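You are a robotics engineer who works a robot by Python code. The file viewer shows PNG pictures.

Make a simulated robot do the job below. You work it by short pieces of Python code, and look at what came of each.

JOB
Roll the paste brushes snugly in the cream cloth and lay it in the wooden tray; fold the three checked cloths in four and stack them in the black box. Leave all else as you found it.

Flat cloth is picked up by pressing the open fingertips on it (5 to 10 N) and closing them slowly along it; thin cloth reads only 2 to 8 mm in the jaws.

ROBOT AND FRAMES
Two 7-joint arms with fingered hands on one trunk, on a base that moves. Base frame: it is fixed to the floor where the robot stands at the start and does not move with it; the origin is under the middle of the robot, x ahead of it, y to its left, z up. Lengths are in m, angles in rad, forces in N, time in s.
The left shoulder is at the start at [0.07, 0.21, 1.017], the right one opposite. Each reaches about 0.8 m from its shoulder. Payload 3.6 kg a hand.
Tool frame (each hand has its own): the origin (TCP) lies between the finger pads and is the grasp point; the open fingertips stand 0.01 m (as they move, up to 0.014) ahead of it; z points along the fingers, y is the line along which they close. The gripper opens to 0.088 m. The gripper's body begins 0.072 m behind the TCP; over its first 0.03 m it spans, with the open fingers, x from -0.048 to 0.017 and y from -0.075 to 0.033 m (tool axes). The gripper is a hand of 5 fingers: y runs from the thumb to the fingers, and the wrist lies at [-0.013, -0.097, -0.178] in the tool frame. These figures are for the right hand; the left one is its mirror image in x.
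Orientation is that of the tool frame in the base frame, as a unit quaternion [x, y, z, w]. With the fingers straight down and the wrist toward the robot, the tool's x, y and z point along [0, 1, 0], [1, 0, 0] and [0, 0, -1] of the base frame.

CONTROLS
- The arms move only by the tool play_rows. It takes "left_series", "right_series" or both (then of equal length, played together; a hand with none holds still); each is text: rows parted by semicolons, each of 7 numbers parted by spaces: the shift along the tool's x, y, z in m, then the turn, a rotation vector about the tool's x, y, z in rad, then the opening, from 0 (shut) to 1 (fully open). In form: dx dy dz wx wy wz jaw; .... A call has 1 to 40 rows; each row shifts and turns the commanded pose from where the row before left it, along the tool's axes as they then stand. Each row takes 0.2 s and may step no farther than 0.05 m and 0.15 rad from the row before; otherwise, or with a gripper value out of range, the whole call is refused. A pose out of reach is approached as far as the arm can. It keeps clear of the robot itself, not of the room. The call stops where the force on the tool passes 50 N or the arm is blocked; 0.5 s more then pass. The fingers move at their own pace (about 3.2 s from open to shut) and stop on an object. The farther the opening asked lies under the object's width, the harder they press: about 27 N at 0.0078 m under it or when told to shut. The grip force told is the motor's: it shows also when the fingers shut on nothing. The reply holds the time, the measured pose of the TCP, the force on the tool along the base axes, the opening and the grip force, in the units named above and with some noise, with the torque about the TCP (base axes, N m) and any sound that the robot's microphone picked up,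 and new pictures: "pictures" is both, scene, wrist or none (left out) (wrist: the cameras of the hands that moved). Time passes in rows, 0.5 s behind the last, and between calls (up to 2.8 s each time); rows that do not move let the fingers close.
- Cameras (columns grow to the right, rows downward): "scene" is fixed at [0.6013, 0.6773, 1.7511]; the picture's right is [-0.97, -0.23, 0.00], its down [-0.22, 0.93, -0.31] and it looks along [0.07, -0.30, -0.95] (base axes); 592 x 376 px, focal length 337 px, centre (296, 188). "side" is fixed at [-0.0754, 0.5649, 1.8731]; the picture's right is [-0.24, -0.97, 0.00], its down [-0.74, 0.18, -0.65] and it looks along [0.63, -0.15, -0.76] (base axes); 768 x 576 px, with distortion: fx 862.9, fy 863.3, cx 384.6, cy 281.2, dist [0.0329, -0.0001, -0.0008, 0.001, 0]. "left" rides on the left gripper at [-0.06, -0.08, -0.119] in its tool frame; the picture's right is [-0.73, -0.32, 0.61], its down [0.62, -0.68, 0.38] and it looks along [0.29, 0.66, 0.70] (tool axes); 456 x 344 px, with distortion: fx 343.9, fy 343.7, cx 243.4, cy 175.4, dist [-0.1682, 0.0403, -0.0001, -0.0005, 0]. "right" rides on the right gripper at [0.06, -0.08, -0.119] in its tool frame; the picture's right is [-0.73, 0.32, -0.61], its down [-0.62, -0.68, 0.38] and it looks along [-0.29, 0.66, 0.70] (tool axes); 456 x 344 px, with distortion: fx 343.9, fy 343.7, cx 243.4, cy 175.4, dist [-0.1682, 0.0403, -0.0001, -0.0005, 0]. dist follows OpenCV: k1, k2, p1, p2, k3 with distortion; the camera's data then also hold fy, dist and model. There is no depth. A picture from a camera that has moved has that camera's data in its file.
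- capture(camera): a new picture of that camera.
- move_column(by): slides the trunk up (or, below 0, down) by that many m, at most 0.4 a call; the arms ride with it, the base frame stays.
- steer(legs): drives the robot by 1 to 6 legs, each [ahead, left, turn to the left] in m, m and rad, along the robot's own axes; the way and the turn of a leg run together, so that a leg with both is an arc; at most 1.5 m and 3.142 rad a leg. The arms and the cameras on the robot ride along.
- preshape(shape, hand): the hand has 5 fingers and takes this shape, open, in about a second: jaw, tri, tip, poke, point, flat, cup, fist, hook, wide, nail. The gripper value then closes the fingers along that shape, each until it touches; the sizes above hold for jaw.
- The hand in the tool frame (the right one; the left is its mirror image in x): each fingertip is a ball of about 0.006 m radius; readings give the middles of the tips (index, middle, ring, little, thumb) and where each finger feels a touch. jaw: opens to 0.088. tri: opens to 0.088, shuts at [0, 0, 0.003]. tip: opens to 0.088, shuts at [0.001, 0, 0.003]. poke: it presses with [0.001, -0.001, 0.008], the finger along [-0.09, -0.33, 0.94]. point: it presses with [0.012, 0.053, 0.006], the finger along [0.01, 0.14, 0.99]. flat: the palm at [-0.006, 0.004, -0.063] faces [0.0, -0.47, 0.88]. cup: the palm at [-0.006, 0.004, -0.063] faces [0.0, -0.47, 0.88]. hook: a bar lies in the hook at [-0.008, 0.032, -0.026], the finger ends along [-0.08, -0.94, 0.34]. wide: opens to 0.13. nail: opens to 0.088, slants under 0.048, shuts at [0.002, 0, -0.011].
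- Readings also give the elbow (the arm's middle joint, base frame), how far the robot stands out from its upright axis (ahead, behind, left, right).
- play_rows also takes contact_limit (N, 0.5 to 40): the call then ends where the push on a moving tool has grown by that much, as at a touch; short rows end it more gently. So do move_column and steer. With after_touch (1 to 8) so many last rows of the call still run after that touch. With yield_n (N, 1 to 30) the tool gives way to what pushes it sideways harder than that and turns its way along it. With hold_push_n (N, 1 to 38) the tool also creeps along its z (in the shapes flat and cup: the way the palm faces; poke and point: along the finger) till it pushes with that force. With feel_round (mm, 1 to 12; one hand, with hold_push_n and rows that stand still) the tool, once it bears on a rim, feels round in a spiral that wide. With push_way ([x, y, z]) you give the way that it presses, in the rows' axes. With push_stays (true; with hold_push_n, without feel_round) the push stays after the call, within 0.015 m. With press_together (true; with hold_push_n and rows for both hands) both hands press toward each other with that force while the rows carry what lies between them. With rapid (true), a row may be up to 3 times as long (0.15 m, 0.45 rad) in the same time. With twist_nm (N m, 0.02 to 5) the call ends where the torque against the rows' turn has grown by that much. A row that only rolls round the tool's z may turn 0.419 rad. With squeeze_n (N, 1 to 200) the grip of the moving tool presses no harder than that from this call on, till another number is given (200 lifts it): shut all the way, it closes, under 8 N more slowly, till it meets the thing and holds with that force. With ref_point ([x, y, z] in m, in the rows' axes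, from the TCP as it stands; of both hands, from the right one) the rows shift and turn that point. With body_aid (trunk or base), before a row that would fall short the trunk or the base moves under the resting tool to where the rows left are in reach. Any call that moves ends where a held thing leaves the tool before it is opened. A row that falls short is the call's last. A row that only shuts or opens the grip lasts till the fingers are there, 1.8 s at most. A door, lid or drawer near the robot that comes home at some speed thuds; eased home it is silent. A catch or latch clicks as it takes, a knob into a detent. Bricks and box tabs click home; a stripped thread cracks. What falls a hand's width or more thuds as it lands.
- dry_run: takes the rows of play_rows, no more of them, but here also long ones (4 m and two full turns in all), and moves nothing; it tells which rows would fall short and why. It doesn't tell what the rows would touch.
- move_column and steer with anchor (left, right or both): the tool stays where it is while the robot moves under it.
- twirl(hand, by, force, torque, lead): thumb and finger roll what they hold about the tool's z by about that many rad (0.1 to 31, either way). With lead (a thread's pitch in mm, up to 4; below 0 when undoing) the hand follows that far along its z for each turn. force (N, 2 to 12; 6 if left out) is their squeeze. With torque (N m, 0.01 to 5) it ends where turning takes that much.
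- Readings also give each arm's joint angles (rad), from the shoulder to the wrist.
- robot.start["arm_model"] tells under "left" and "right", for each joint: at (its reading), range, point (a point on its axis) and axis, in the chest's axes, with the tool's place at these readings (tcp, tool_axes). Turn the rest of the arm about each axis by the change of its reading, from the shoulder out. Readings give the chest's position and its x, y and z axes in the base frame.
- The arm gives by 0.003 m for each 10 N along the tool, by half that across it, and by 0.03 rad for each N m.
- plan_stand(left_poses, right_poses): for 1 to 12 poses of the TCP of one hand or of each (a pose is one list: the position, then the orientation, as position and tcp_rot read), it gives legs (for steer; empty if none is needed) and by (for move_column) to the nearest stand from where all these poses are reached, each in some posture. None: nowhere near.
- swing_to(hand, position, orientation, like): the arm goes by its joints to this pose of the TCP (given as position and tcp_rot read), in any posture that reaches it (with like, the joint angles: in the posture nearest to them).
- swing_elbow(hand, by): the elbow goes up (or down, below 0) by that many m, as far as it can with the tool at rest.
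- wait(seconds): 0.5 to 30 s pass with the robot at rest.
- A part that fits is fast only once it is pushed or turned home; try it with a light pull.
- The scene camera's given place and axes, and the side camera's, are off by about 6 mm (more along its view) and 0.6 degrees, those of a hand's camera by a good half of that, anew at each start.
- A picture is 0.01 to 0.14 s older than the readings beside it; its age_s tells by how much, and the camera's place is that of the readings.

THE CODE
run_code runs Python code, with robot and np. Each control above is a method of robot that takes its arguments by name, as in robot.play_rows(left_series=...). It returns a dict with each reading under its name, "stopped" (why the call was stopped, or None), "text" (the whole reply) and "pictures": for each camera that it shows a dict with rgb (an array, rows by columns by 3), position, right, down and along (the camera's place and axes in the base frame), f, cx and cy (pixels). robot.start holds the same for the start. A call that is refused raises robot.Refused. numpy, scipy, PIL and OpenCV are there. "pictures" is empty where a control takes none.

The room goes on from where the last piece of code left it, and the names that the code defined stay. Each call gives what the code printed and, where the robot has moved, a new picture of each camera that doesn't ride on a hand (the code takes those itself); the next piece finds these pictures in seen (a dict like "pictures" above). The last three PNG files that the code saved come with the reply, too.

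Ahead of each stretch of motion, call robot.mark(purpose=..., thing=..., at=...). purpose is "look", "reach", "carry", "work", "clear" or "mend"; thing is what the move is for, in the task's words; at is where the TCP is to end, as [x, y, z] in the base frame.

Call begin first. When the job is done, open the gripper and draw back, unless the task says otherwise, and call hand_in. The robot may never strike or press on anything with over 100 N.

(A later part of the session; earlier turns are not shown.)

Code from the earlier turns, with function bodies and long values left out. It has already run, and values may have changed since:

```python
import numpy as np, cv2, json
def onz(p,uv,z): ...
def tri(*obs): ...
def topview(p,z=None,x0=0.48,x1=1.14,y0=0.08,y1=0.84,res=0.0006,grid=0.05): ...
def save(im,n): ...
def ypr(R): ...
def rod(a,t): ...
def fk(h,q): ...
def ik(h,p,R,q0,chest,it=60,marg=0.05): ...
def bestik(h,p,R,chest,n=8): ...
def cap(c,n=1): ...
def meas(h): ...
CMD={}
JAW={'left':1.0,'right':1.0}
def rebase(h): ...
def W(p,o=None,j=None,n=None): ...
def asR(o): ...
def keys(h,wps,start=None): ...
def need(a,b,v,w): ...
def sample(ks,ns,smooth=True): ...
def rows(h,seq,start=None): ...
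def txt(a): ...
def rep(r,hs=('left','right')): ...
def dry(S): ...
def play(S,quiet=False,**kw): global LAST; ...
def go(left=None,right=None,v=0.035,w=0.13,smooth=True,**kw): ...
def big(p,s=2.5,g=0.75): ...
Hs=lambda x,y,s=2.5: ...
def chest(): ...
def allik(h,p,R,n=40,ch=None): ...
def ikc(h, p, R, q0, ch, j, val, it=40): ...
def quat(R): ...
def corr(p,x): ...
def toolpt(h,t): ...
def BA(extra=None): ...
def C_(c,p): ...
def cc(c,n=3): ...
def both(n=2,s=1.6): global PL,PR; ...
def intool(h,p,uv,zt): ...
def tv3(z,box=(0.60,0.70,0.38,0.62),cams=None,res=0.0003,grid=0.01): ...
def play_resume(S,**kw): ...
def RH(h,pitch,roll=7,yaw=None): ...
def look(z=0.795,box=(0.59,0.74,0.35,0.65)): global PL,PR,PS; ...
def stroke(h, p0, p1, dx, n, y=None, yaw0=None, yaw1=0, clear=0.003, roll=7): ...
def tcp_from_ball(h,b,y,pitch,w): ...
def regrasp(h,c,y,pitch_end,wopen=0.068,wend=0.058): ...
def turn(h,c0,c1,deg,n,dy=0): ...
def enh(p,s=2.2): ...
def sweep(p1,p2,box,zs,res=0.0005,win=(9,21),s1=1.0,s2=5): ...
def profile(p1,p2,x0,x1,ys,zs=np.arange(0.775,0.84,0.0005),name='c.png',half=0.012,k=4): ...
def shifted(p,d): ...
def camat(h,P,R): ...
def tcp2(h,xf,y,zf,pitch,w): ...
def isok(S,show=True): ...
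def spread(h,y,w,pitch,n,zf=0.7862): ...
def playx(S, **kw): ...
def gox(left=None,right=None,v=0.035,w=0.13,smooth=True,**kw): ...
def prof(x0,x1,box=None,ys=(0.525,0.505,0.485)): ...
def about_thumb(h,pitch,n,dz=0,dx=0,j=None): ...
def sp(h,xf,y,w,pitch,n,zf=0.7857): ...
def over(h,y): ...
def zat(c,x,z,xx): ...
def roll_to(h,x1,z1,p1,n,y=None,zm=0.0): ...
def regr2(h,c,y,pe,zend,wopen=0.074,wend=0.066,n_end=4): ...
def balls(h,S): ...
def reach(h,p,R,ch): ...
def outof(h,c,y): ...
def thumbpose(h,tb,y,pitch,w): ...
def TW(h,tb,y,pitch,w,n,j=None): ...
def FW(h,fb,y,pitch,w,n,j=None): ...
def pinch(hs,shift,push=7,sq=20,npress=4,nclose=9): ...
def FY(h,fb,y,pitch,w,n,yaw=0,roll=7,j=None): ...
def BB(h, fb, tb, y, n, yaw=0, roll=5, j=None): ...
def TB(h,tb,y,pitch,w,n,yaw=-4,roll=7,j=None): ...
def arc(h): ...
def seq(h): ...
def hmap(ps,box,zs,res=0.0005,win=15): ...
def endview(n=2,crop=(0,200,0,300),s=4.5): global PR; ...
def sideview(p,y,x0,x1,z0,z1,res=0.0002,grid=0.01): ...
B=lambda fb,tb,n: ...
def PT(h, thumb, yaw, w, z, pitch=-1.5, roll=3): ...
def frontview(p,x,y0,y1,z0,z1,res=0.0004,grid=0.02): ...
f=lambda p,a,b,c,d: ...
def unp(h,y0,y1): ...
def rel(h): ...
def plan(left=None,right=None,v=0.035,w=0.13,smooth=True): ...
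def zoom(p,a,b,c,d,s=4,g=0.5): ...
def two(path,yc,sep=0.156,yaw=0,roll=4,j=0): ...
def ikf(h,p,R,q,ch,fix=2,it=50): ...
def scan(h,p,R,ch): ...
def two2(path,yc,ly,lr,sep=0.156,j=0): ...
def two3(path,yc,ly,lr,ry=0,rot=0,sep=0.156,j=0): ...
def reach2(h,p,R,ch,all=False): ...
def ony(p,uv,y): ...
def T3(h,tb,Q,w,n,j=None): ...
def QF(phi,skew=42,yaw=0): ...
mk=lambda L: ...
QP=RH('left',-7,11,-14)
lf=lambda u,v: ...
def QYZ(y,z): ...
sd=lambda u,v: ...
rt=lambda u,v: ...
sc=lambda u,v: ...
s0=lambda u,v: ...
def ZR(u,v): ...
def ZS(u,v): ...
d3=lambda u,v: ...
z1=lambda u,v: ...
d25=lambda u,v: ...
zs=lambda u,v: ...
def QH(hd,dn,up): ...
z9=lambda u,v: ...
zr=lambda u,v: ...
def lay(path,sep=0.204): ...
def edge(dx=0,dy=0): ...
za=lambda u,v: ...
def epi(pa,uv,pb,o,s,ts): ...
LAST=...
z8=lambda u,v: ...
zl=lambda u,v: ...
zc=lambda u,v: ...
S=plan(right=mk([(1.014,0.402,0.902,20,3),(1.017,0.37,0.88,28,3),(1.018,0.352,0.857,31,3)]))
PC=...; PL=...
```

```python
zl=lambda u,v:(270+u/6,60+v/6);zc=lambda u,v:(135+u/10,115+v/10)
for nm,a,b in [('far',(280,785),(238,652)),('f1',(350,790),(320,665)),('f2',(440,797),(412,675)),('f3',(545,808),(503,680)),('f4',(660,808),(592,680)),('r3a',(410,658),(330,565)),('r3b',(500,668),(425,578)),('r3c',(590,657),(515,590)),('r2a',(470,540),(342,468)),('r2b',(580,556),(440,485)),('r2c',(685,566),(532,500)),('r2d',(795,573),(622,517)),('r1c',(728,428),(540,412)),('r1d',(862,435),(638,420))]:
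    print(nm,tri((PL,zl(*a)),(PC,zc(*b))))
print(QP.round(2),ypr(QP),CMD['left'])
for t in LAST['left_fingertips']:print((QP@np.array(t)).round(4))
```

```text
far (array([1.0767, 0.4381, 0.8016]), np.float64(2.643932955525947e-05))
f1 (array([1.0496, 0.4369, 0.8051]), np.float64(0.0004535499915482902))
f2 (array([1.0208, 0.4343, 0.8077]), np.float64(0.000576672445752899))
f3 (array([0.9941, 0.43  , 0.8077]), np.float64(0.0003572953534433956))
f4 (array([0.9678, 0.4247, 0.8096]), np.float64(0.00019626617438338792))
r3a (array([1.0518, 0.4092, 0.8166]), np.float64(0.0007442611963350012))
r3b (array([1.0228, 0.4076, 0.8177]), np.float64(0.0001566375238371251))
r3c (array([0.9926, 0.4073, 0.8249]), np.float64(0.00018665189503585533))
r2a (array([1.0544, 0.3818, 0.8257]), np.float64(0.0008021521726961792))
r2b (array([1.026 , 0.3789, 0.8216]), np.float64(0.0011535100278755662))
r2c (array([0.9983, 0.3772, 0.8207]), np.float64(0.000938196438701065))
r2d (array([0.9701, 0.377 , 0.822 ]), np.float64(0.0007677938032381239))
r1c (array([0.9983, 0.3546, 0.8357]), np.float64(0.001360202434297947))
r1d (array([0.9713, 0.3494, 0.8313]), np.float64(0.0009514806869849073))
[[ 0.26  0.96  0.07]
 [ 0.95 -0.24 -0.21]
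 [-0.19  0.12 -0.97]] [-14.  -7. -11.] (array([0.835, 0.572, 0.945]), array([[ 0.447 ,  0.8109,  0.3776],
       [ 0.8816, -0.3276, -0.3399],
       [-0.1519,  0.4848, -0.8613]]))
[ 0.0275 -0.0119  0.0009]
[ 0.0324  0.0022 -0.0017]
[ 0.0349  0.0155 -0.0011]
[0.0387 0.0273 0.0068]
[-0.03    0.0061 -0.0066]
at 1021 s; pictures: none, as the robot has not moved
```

```python
robot.mark(purpose='work',thing='purple checked cloth (press the fold)',at=[1.008,0.416,0.812])
Pr=CMD['right'][0]
S=plan(left=[W((0.94,0.48,0.915),RH('left',-15,11,-17),0.57,6),W((1.003,0.423,0.865),QP,0.57,5),W((1.008,0.416,0.826),QP,0.57,4)],
       right=[W((1.018,0.35,0.854),QF(32),0,6),W((1.018,0.347,0.85),QF(33),0,5),W((1.018,0.346,0.848),QF(33),0,4)])
if isok(S):
    r=play(S)
    if not r['stopped']:
        P,R=CMD['left']
        r=playx({'left':[(P,R,0.57)]*10},hold_push_n=5)
    PC=cc('scene',6);save(zoom(PC,115,205,135,230,10,0.6),'b.png')
    PL=cc('left',4);save(big(PL,2.5,0.5),'c.png')
    PR=cc('right',4);save(big(PR,2.5,0.5),'a.png')
```

```text
t 1025.2 stopped None {'chest position': [0.3052, 0.4743, 1.1566]}
  left [1.0097 0.4159 0.8265] ypr [-14.   -7.1 -10.7] err mm [ 1.7 -0.1  0.5] F [0.8, -0.1, -0.7] w 0.0498 g 0.2 q [ 1.3  -0.06 -1.68  0.56  1.22 -0.52  0.65] el [0.664, 0.636, 1.071] {"left joints allow a turn about the tool's z of": [0.0, -0.524]}
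  right [1.0185 0.346  0.8489] ypr [ 89.8 -32.9 -42. ] err mm [ 0.5 -0.   0.9] F [0.5, -1.0, 1.5] w 0.0 g 14.8 q [ 0.9   0.22 -0.35  0.55  1.89 -1.   -2.26] el [0.622, 0.206, 0.99] {"right joints allow a turn about the tool's z of": [2.618, -0.175]}
t 1028.0 stopped None {'chest position': [0.3046, 0.4741, 1.1566]}
  left [1.0117 0.4112 0.8082] ypr [-14.   -7.1 -10.7] err mm [0. 0. 0.] F [0.1, -0.2, 2.3] w 0.0504 g 0.1 q [ 1.24 -0.19 -1.6   0.3   1.34 -0.48  0.39] el [0.65, 0.596, 1.059] {'left_mean force': [0.39, -0.03, 0.29], "left joints allow a turn about the tool's z of": [0.0, -0.175]}
at 1029 s; pictures: scene, side, b.png, c.png, a.png
```

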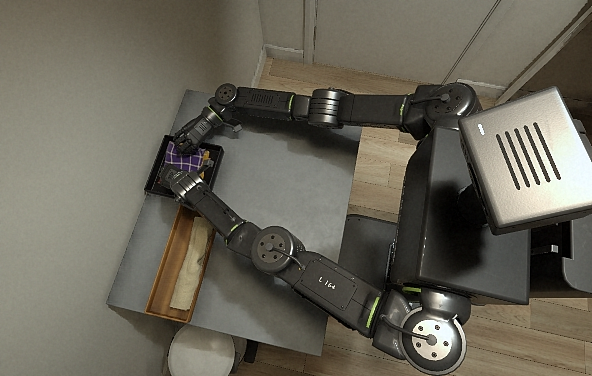

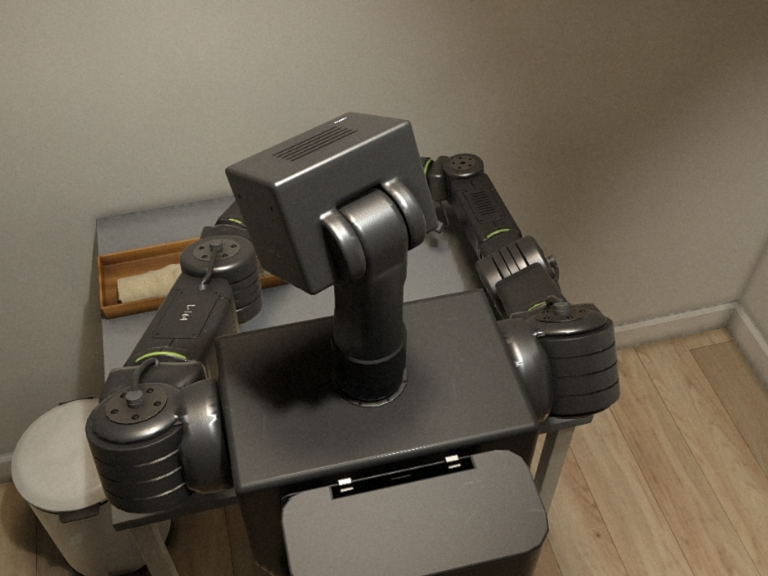

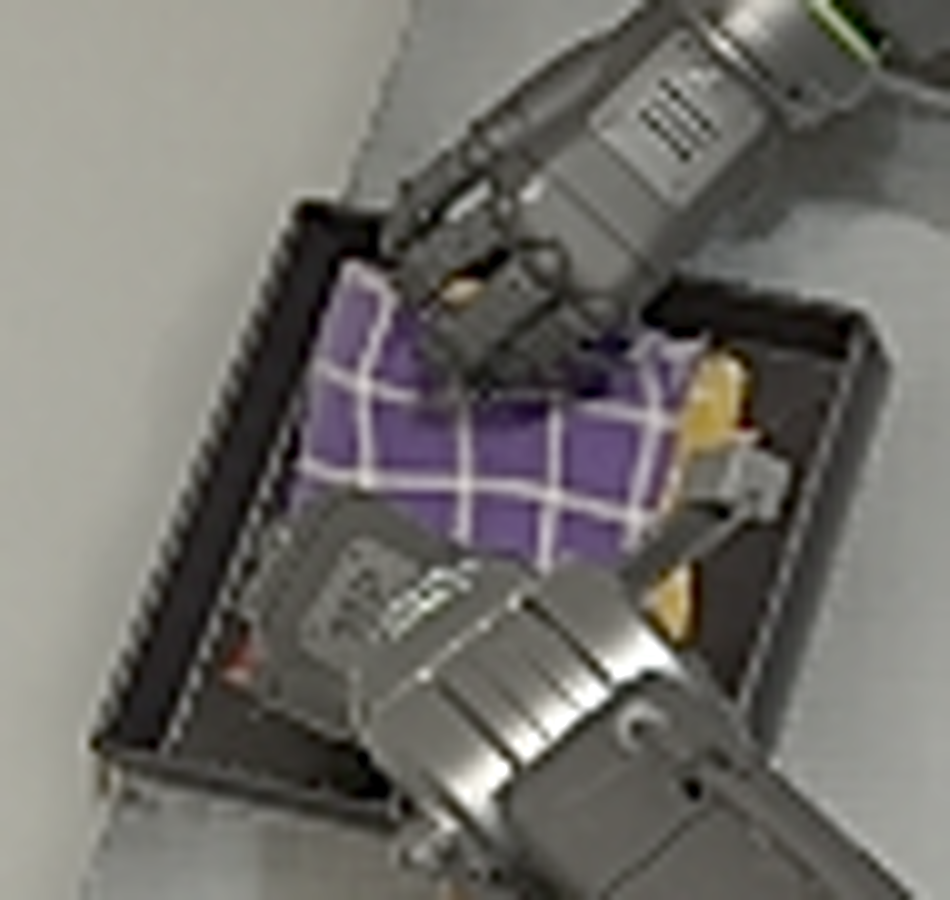

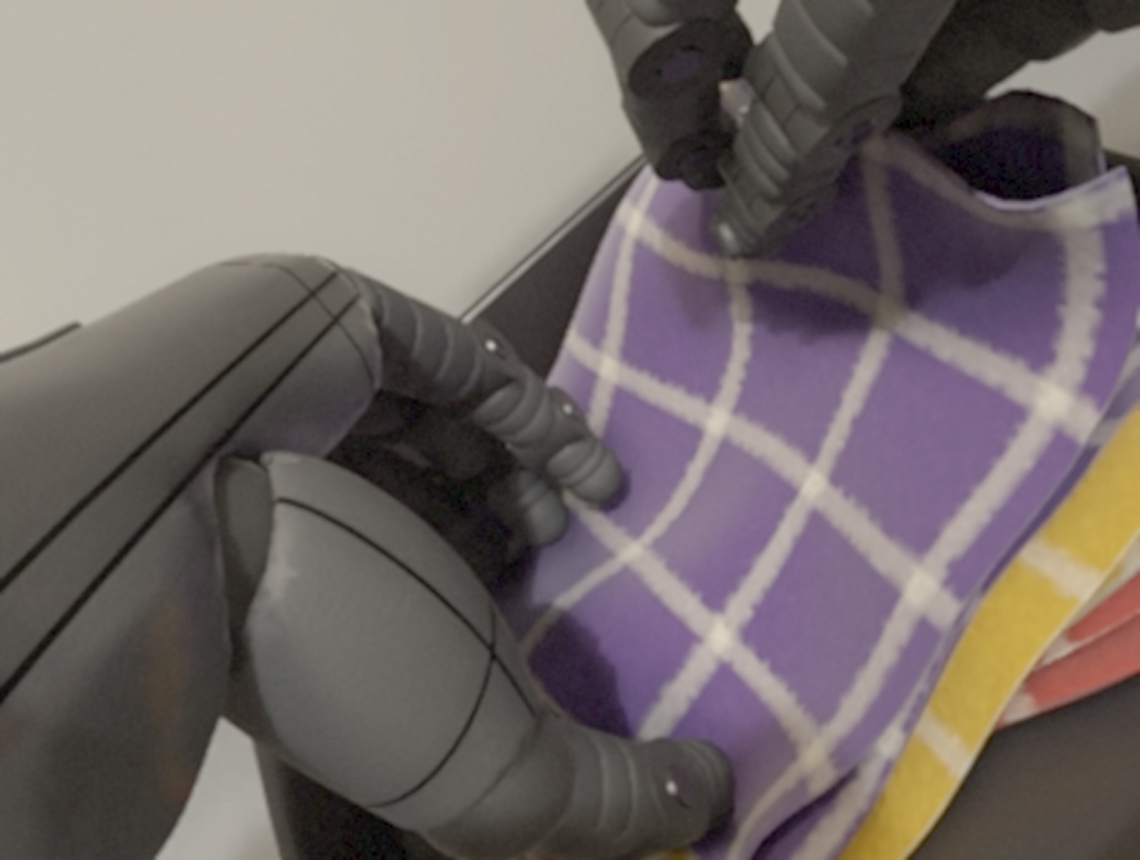

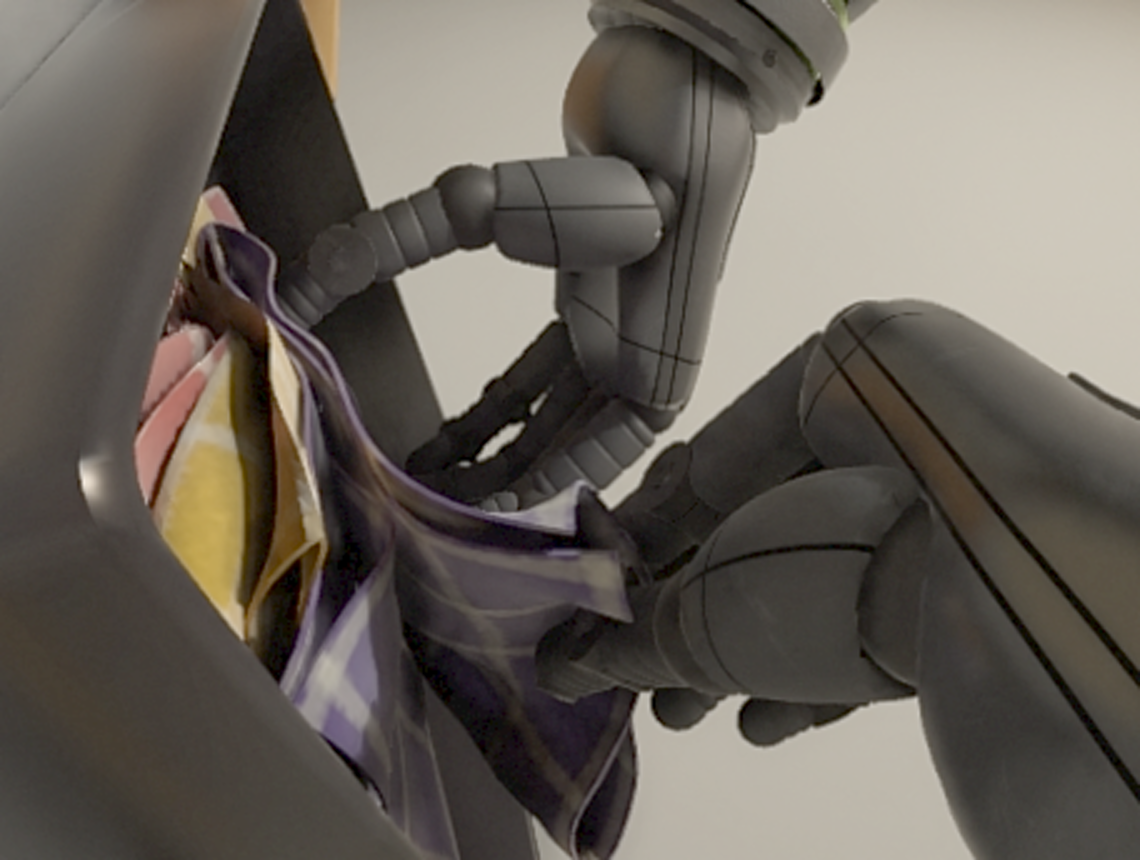

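```python
robot.mark(purpose='clear',thing='purple checked cloth',at=[0.92,0.27,0.93])
P,R=CMD['right']
S=plan(right=[W(P+[0,-0.002,0.002],R,0.25,4),W(P+[-0.006,-0.028,0.013],R,0.27,3),W(P+[-0.03,-0.055,0.045],QF(24),0.3,3),W((0.935,0.265,0.915),QF(17),0.4,3)])
if isok(S):
    playx(S)
    PC=cc('scene',6);save(zoom(PC,115,205,135,230,10,0.6),'b.png')
    PL=cc('left',4);save(big(PL,2.5,0.5),'c.png')
    PR=cc('right',4);save(big(PR,2.5,0.5),'a.png')
```

```text
t 1033.7 stopped None {'chest position': [0.3048, 0.4735, 1.1573]}
  right [0.9355 0.2646 0.9153] ypr [ 89.9 -17.  -42.3] err mm [ 0.5 -0.4  0.3] F [0.7, -1.6, 1.9] w 0.0349 g 0.0 q [ 0.66  0.7  -0.49  1.43  1.68 -0.9  -1.67] el [0.537, 0.076, 0.981] {"right joints allow a turn about the tool's z of": [1.745, -3.665]}
at 1034 s; pictures: scene, side, b.png, c.png, a.png
```

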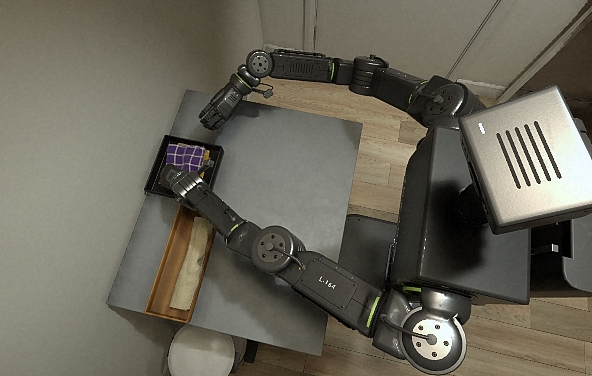

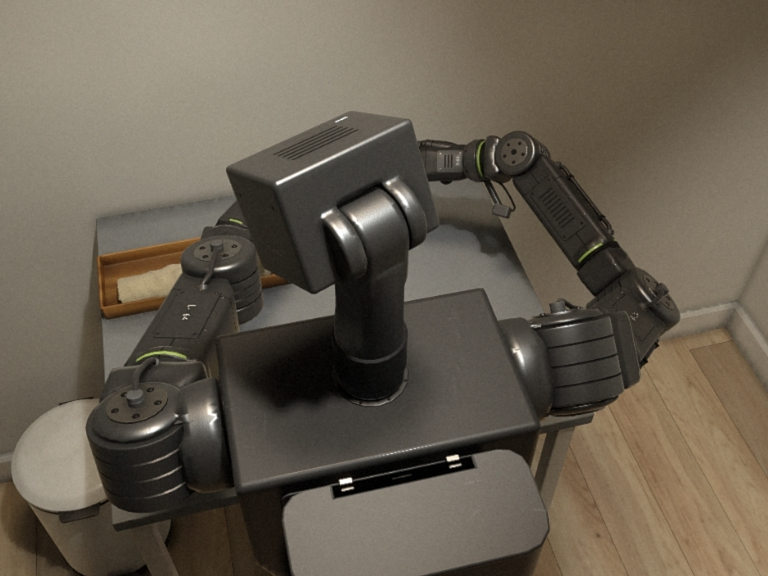

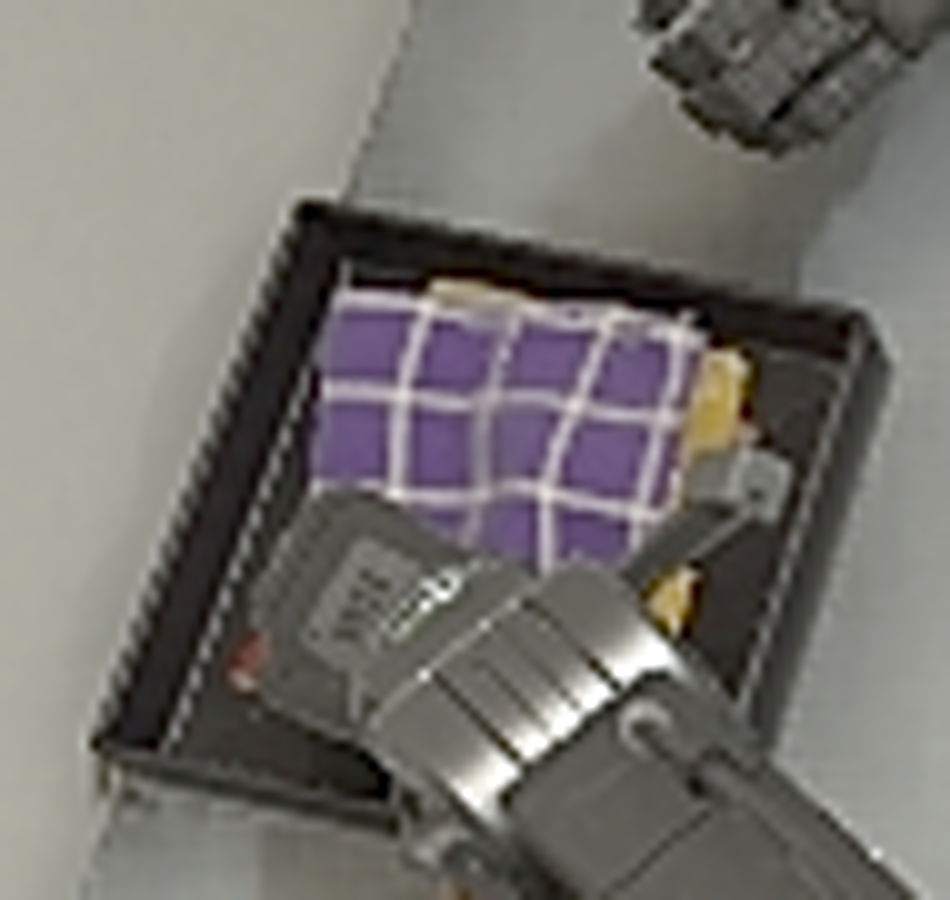

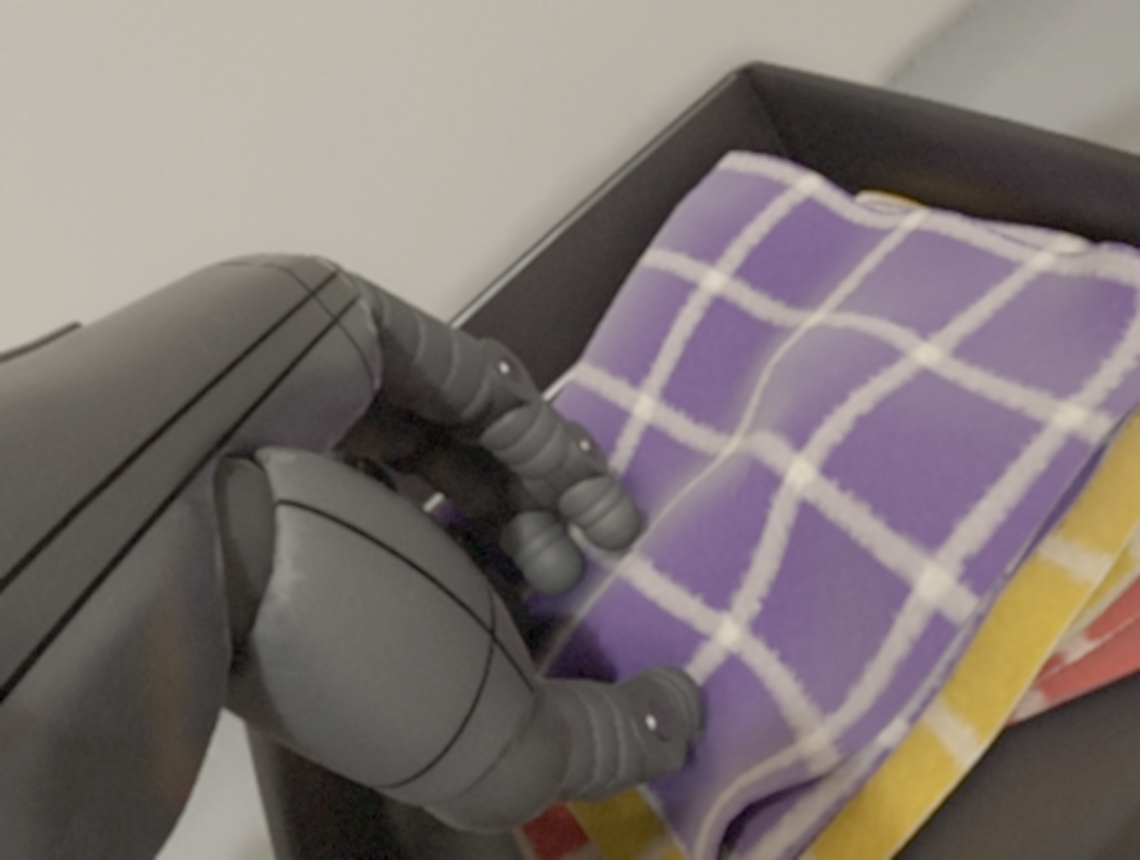

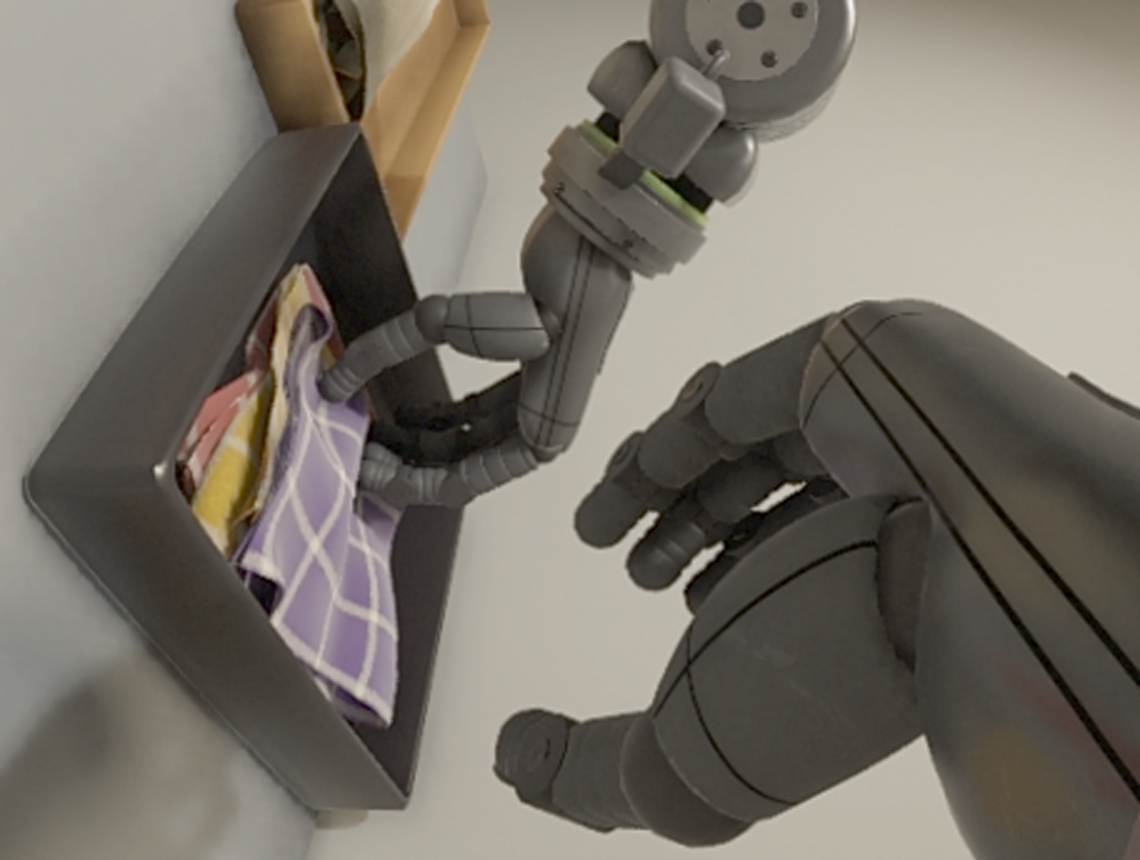

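```python
rep(LAST,['left']);print(LAST['left_fingertips'],JAW);print(LAST['text'][:1500])
```

```text
t 1033.7 stopped None {'chest position': [0.3048, 0.4735, 1.1573]}
  left [1.0114 0.4108 0.807 ] ypr [-14.   -7.1 -10.7] err mm [-0.3 -0.4 -1.2] F [0.5, -0.3, -0.1] w 0.0302 g 2.6 q [ 1.23 -0.19 -1.6   0.29  1.34 -0.48  0.39] el [0.65, 0.596, 1.059] {}
[[-0.0057, 0.0191, 0.0031], [0.0098, 0.0208, 0.0024], [0.024, 0.0175, 0.0005], [0.0362, 0.0203, -0.0103], [-0.0005, -0.017, 0.0007]] {'left': 0.57, 'right': np.float64(0.4)}
time: 1033.7
left_position: [1.0114, 0.4108, 0.807]
left_tcp_rot: [0.787, 0.607, -0.035, 0.106]
left_ft_force: [0.5, -0.3, -0.1]
left_moment: [-0.02, -0.04, -0.03]
left_width: 0.0302
left_grip_force: 2.6
left_shape: jaw
left_fingertips: [[-0.0057, 0.0191, 0.0031], [0.0098, 0.0208, 0.0024], [0.024, 0.0175, 0.0005], [0.0362, 0.0203, -0.0103], [-0.0005, -0.017, 0.0007]]
left_joint angles: [1.234, -0.194, -1.595, 0.29, 1.335, -0.476, 0.389]
left_elbow: [0.65, 0.596, 1.059]
right_position: [0.9355, 0.2646, 0.9153]
right_tcp_rot: [0.054, 0.922, 0.138, 0.357]
right_ft_force: [0.7, -1.6, 1.9]
right_moment: [-0.11, 0.2, 0.18]
right_width: 0.0349
right_grip_force: 0.0
right_shape: jaw
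right_fingertips: [[0.0055, 0.0245, 0.0033], [-0.0103, 0.0236, 0.0035], [-0.0235, 0.0244, -0.0005], [-0.0361, 0.0263, -0.0101], [0.0004, -0.0233, 0.0027]]
right_joint angles: [0.656, 0.702, -0.492, 1.433, 1.681, -0.899, -1.669]
right_elbow: [0.537, 0.076, 0.981]
right joints allow a turn about the tool's z of: [1.745, -3.665]
trunk travel left (down, up): [-0.693, 0.247]
robot x, y, heading: [0.3029, 0.4748, -0.009]
stands out: [0.76, 0.27, 0.27, 0.47]
chest position: [0.3048, 0.4735, 1.1573]
chest axes: [[1.0, -0.0053, -0.0035], [0.0053, 1.0, 0.0013], [0.0035, -0.0014, 1.0]]
at 1034 s; pictures: none, as the robot has not moved
```

```python
rebase('left');JAW['left']=0.343
robot.mark(purpose='clear',thing='purple checked cloth',at=[0.88,0.52,0.95])
P,R=CMD['left']
S=plan(left=[W(P,R,0.58,5),W(P+[-0.002,0.003,0.03],R,0.6,3),W(P+[-0.03,0.03,0.085],RH('left',-10,11,-15),0.65,3),W((0.90,0.50,0.955),RH('left',-14,10,-18),0.75,5)])
if isok(S):
    playx(S)
    PC=cc('scene',8);save(zoom(PC,115,205,135,230,10,0.6),'b.png')
    PL=cc('left',6);save(big(PL,2.5,0.5),'c.png')
    PR=cc('right',6);save(big(PR,2.5,0.5),'a.png')
```

```text
t 1039.6 stopped None {'chest position': [0.3045, 0.4745, 1.1562]}
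  left [0.8989 0.5011 0.9554] ypr [-18.  -14.2 -10.2] err mm [-1.1  1.1  0.4] F [1.0, -0.1, -1.4] w 0.0674 g 0.1 q [ 1.54  0.62 -1.71  1.77  0.76 -0.79  1.26] el [0.639, 0.838, 1.145] {"left joints allow a turn about the tool's z of": [0.349, -2.094]}
at 1040 s; pictures: scene, side, b.png, c.png, a.png
```

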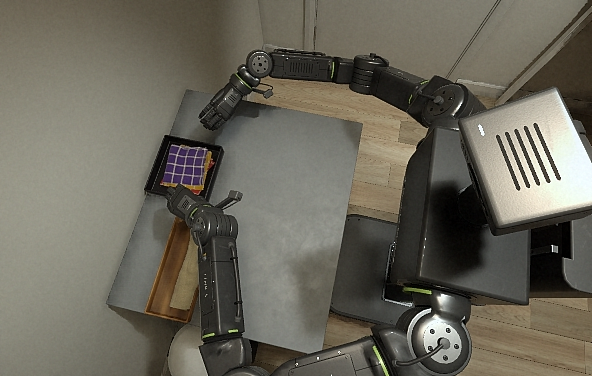

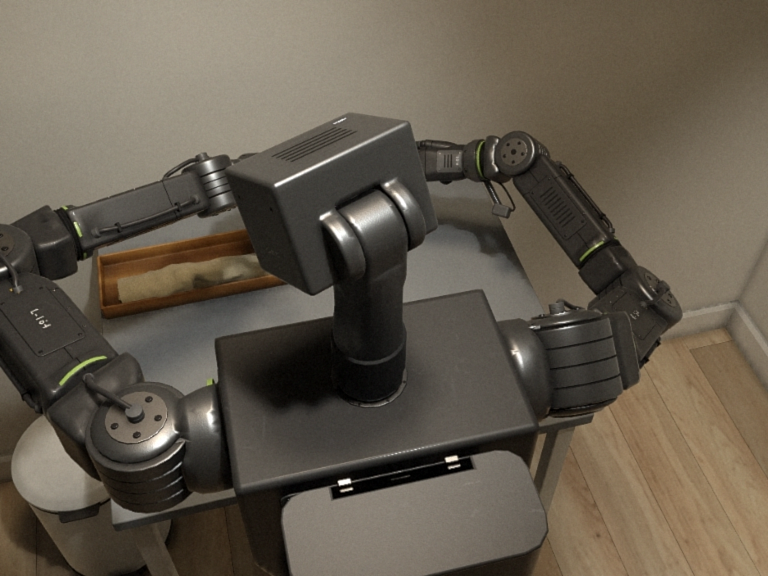

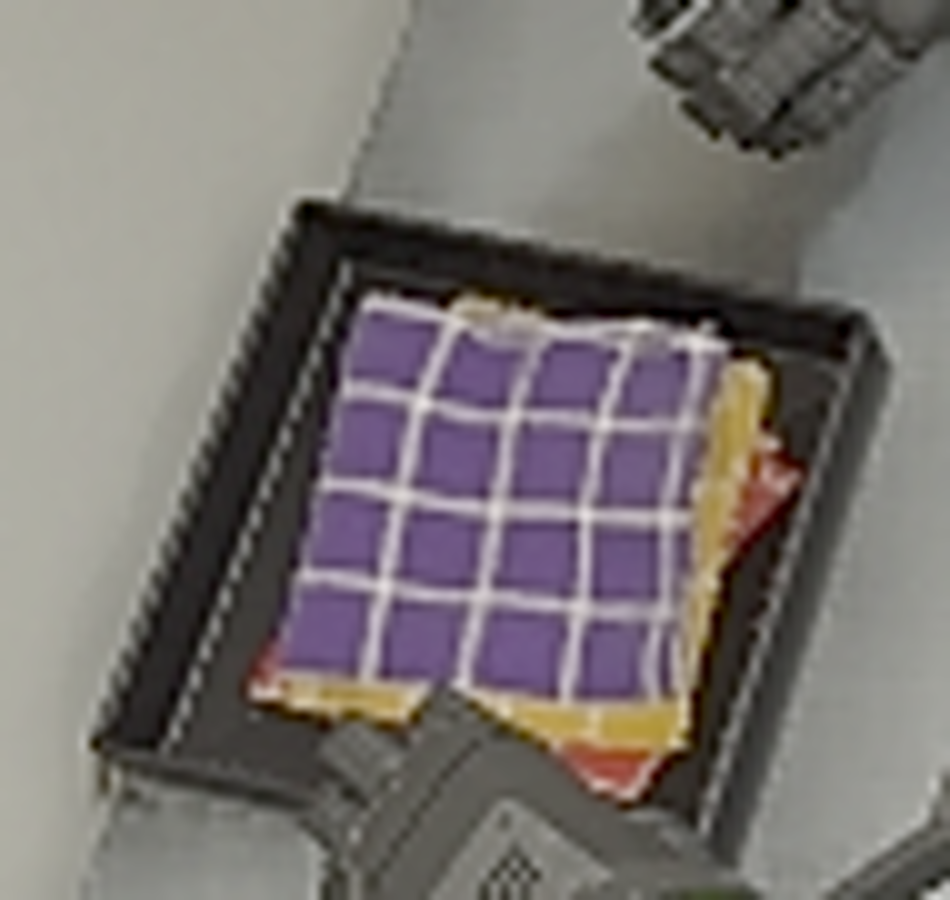

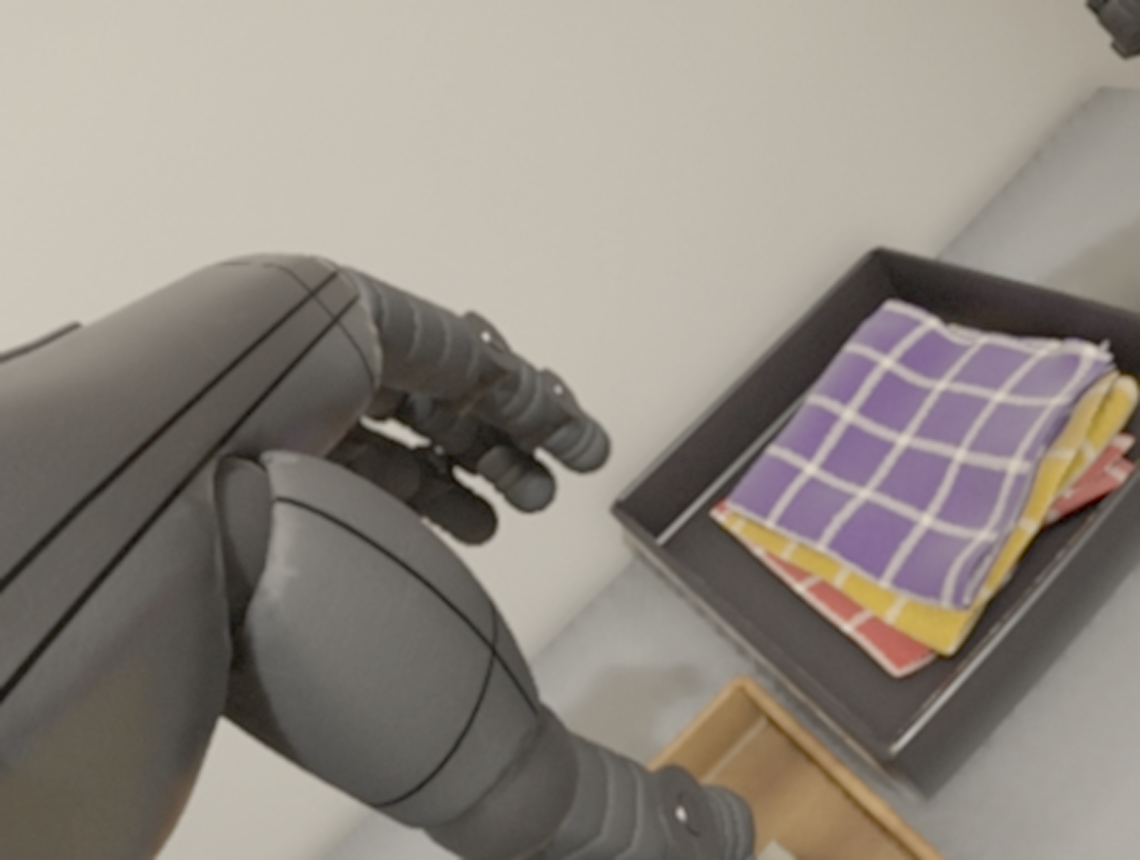

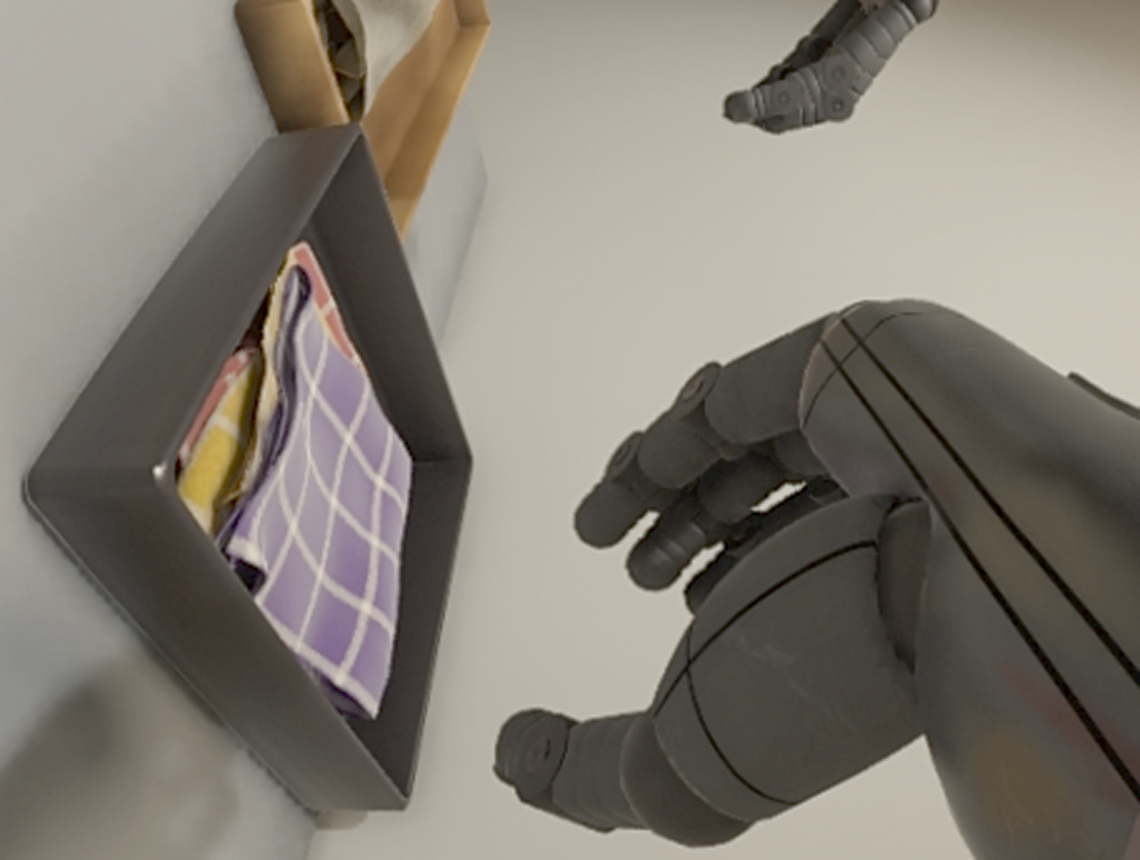

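```python
robot.mark(purpose='clear',thing='hands clear of the box and tray',at=[0.72,0.66,0.99])
S=plan(left=[W((0.72,0.68,0.99),RH('left',-14,8,-16),1.0,9)],right=[W((0.76,0.16,0.99),QF(12,34,-10),1.0,9)])
if isok(S):
    playx(S);LAST=robot.wait(seconds=1.5)
    PC=cc('scene',10);PS=cc('side',8);PL=cc('left',6);PR=cc('right',6)
    save(topview(PC,0.80,0.82,1.14,0.26,0.84,0.0005,0.05),'a.png')
    save(big(PL,2.5,0.6),'b.png');save(big(PR,2.5,0.6),'c.png')
```

```text
DRY: left hand would fall short: row 9 (row 9: joint 4 at its end (1 is at the shoulder); short by 0.005 m and 0.0 rad; the last pose is in reach with the trunk moved by 0.05 m; with body_aid the robot looks for a place from which the rows are in reach)
at 1040 s; pictures: scene, side
```

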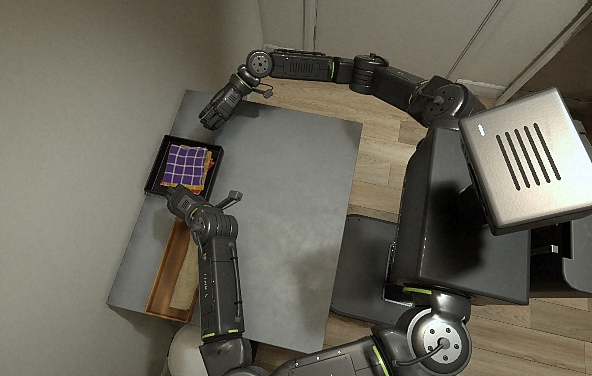

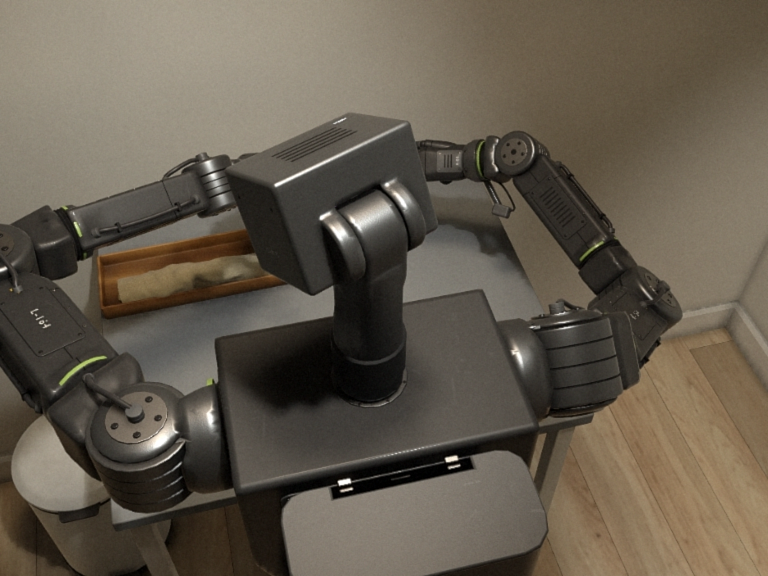

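```python
robot.mark(purpose='clear',thing='hands clear of the box and tray',at=[0.765,0.64,0.965])
S=plan(left=[W((0.765,0.64,0.965),RH('left',-16,8,-14),1.0,9)],right=[W((0.78,0.19,0.97),QF(14,36,-8),1.0,9)])
if isok(S):
    playx(S);LAST=robot.wait(seconds=1.5)
    PC=cc('scene',10);PS=cc('side',8);PL=cc('left',6);PR=cc('right',6)
    save(topview(PC,0.80,0.82,1.14,0.26,0.84,0.0005,0.05),'a.png')
    save(big(PL,2.5,0.6),'b.png');save(big(PR,2.5,0.6),'c.png')
```

```text
t 1042.6 stopped None {'chest position': [0.3029, 0.4747, 1.1573]}
  left [0.7647 0.6415 0.9644] ypr [-14.1 -16.2  -8.3] err mm [-0.3  1.5 -0.6] F [1.3, 0.1, -0.8] w 0.0871 g 0.0 q [ 1.51  1.26 -1.72  2.41  0.57 -0.87  1.32] el [0.495, 0.967, 1.146] {"left joints allow a turn about the tool's z of": [0.524, -1.571]}
  right [0.7796 0.1905 0.9702] ypr [ 82.  -13.9 -36. ] err mm [-0.4  0.5  0.2] F [1.0, -0.9, 1.1] w 0.0819 g 0.0 q [-0.02  1.4  -0.08  2.06  1.96 -0.61 -1.39] el [0.396, -0.037, 1.102] {"right joints allow a turn about the tool's z of": [0.349, -3.142]}
at 1055 s; pictures: scene, side, a.png, b.png, c.png
```

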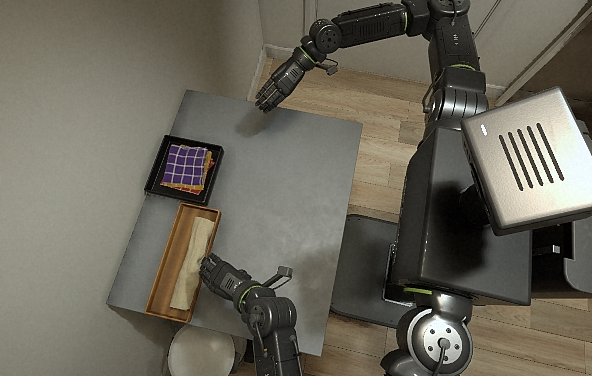

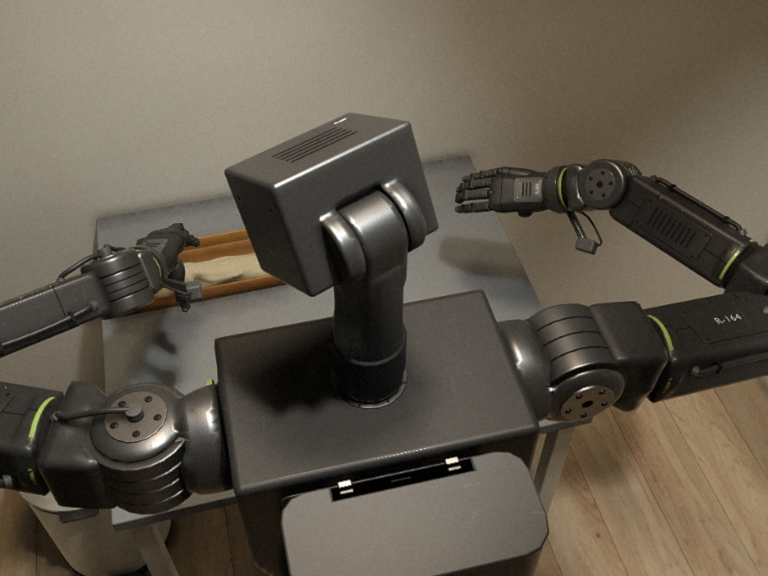

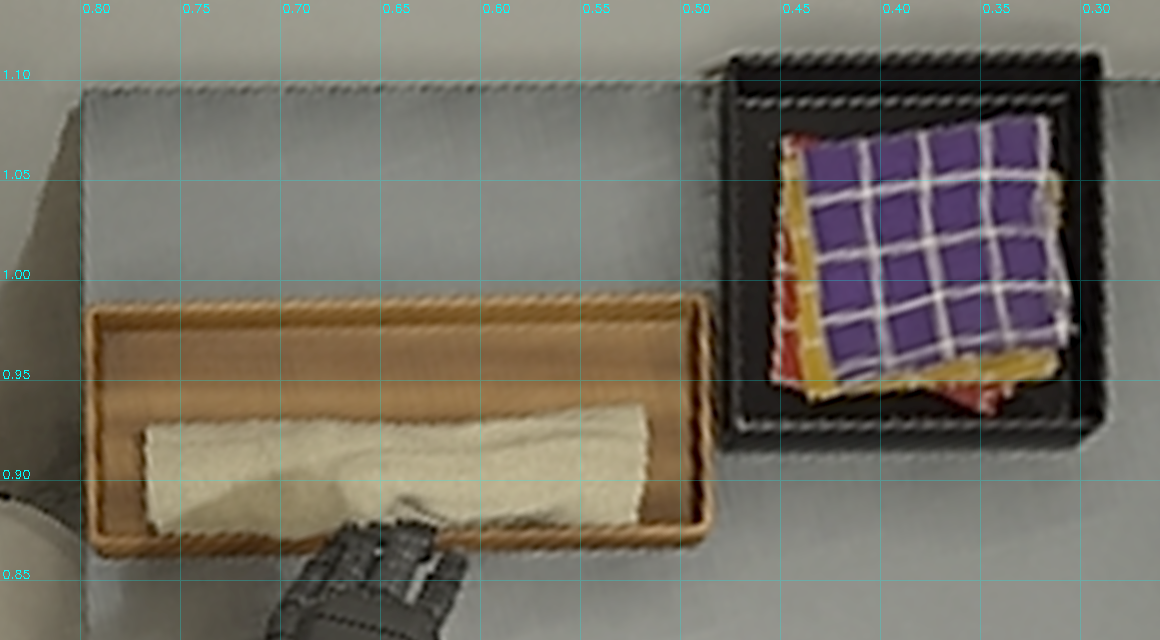

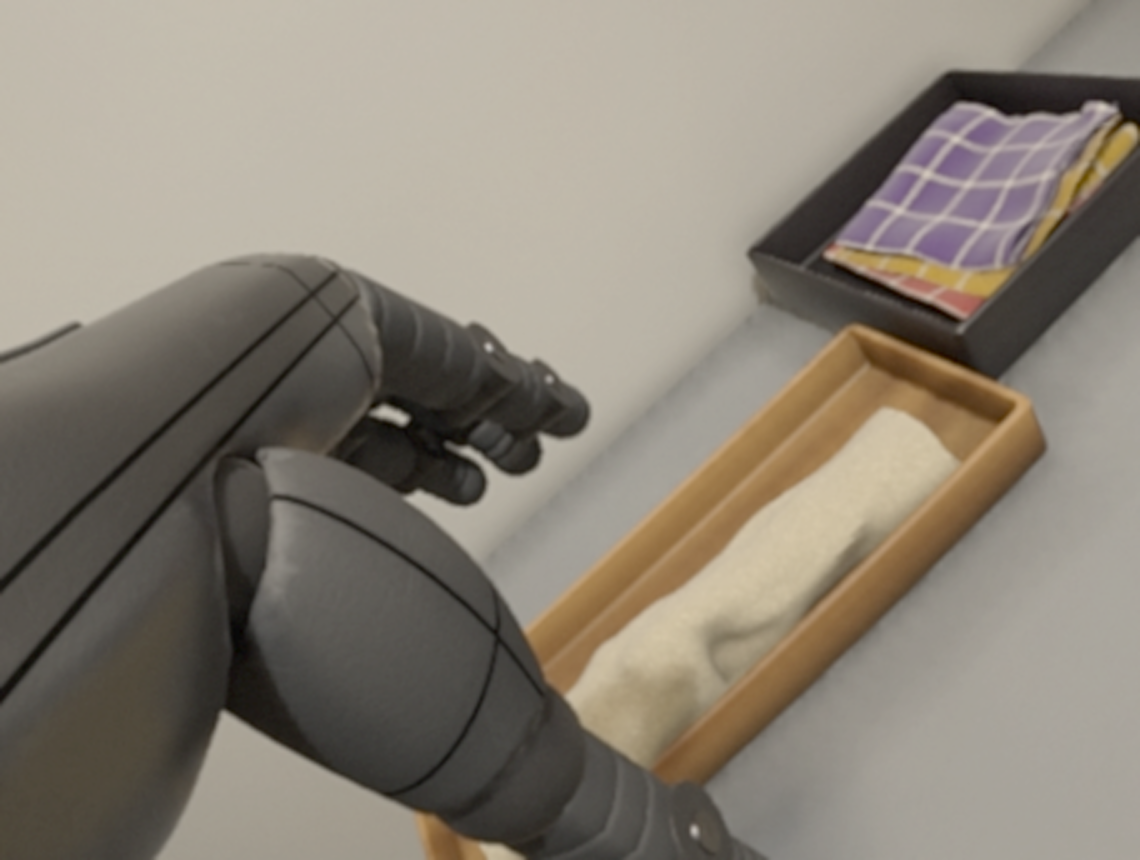

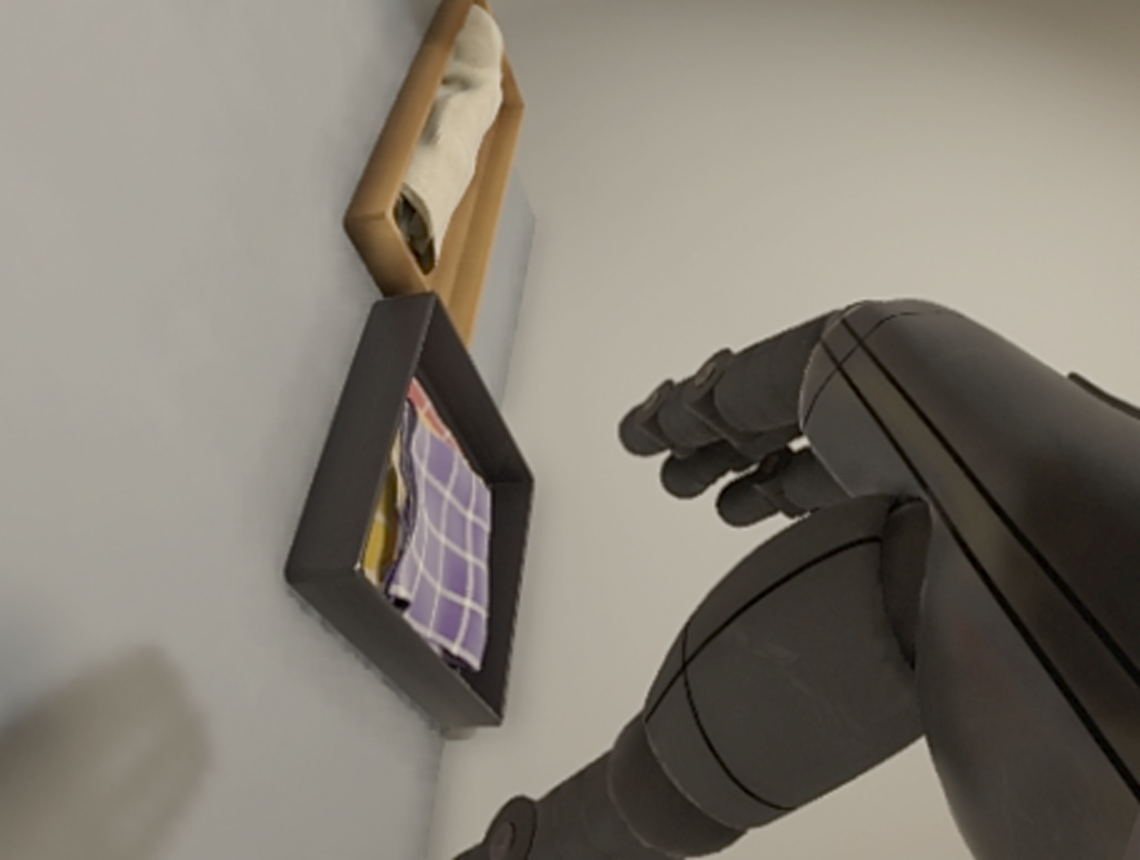

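```python
s0=robot.start['pictures']['scene']['rgb']
save(cv2.resize(np.hstack([s0[60:376,90:380],PC['rgb'][60:376,90:380]]),None,fx=2.3,fy=2.3,interpolation=cv2.INTER_CUBIC),'a.png')
```

```text
at 1055 s; pictures: a.png
```

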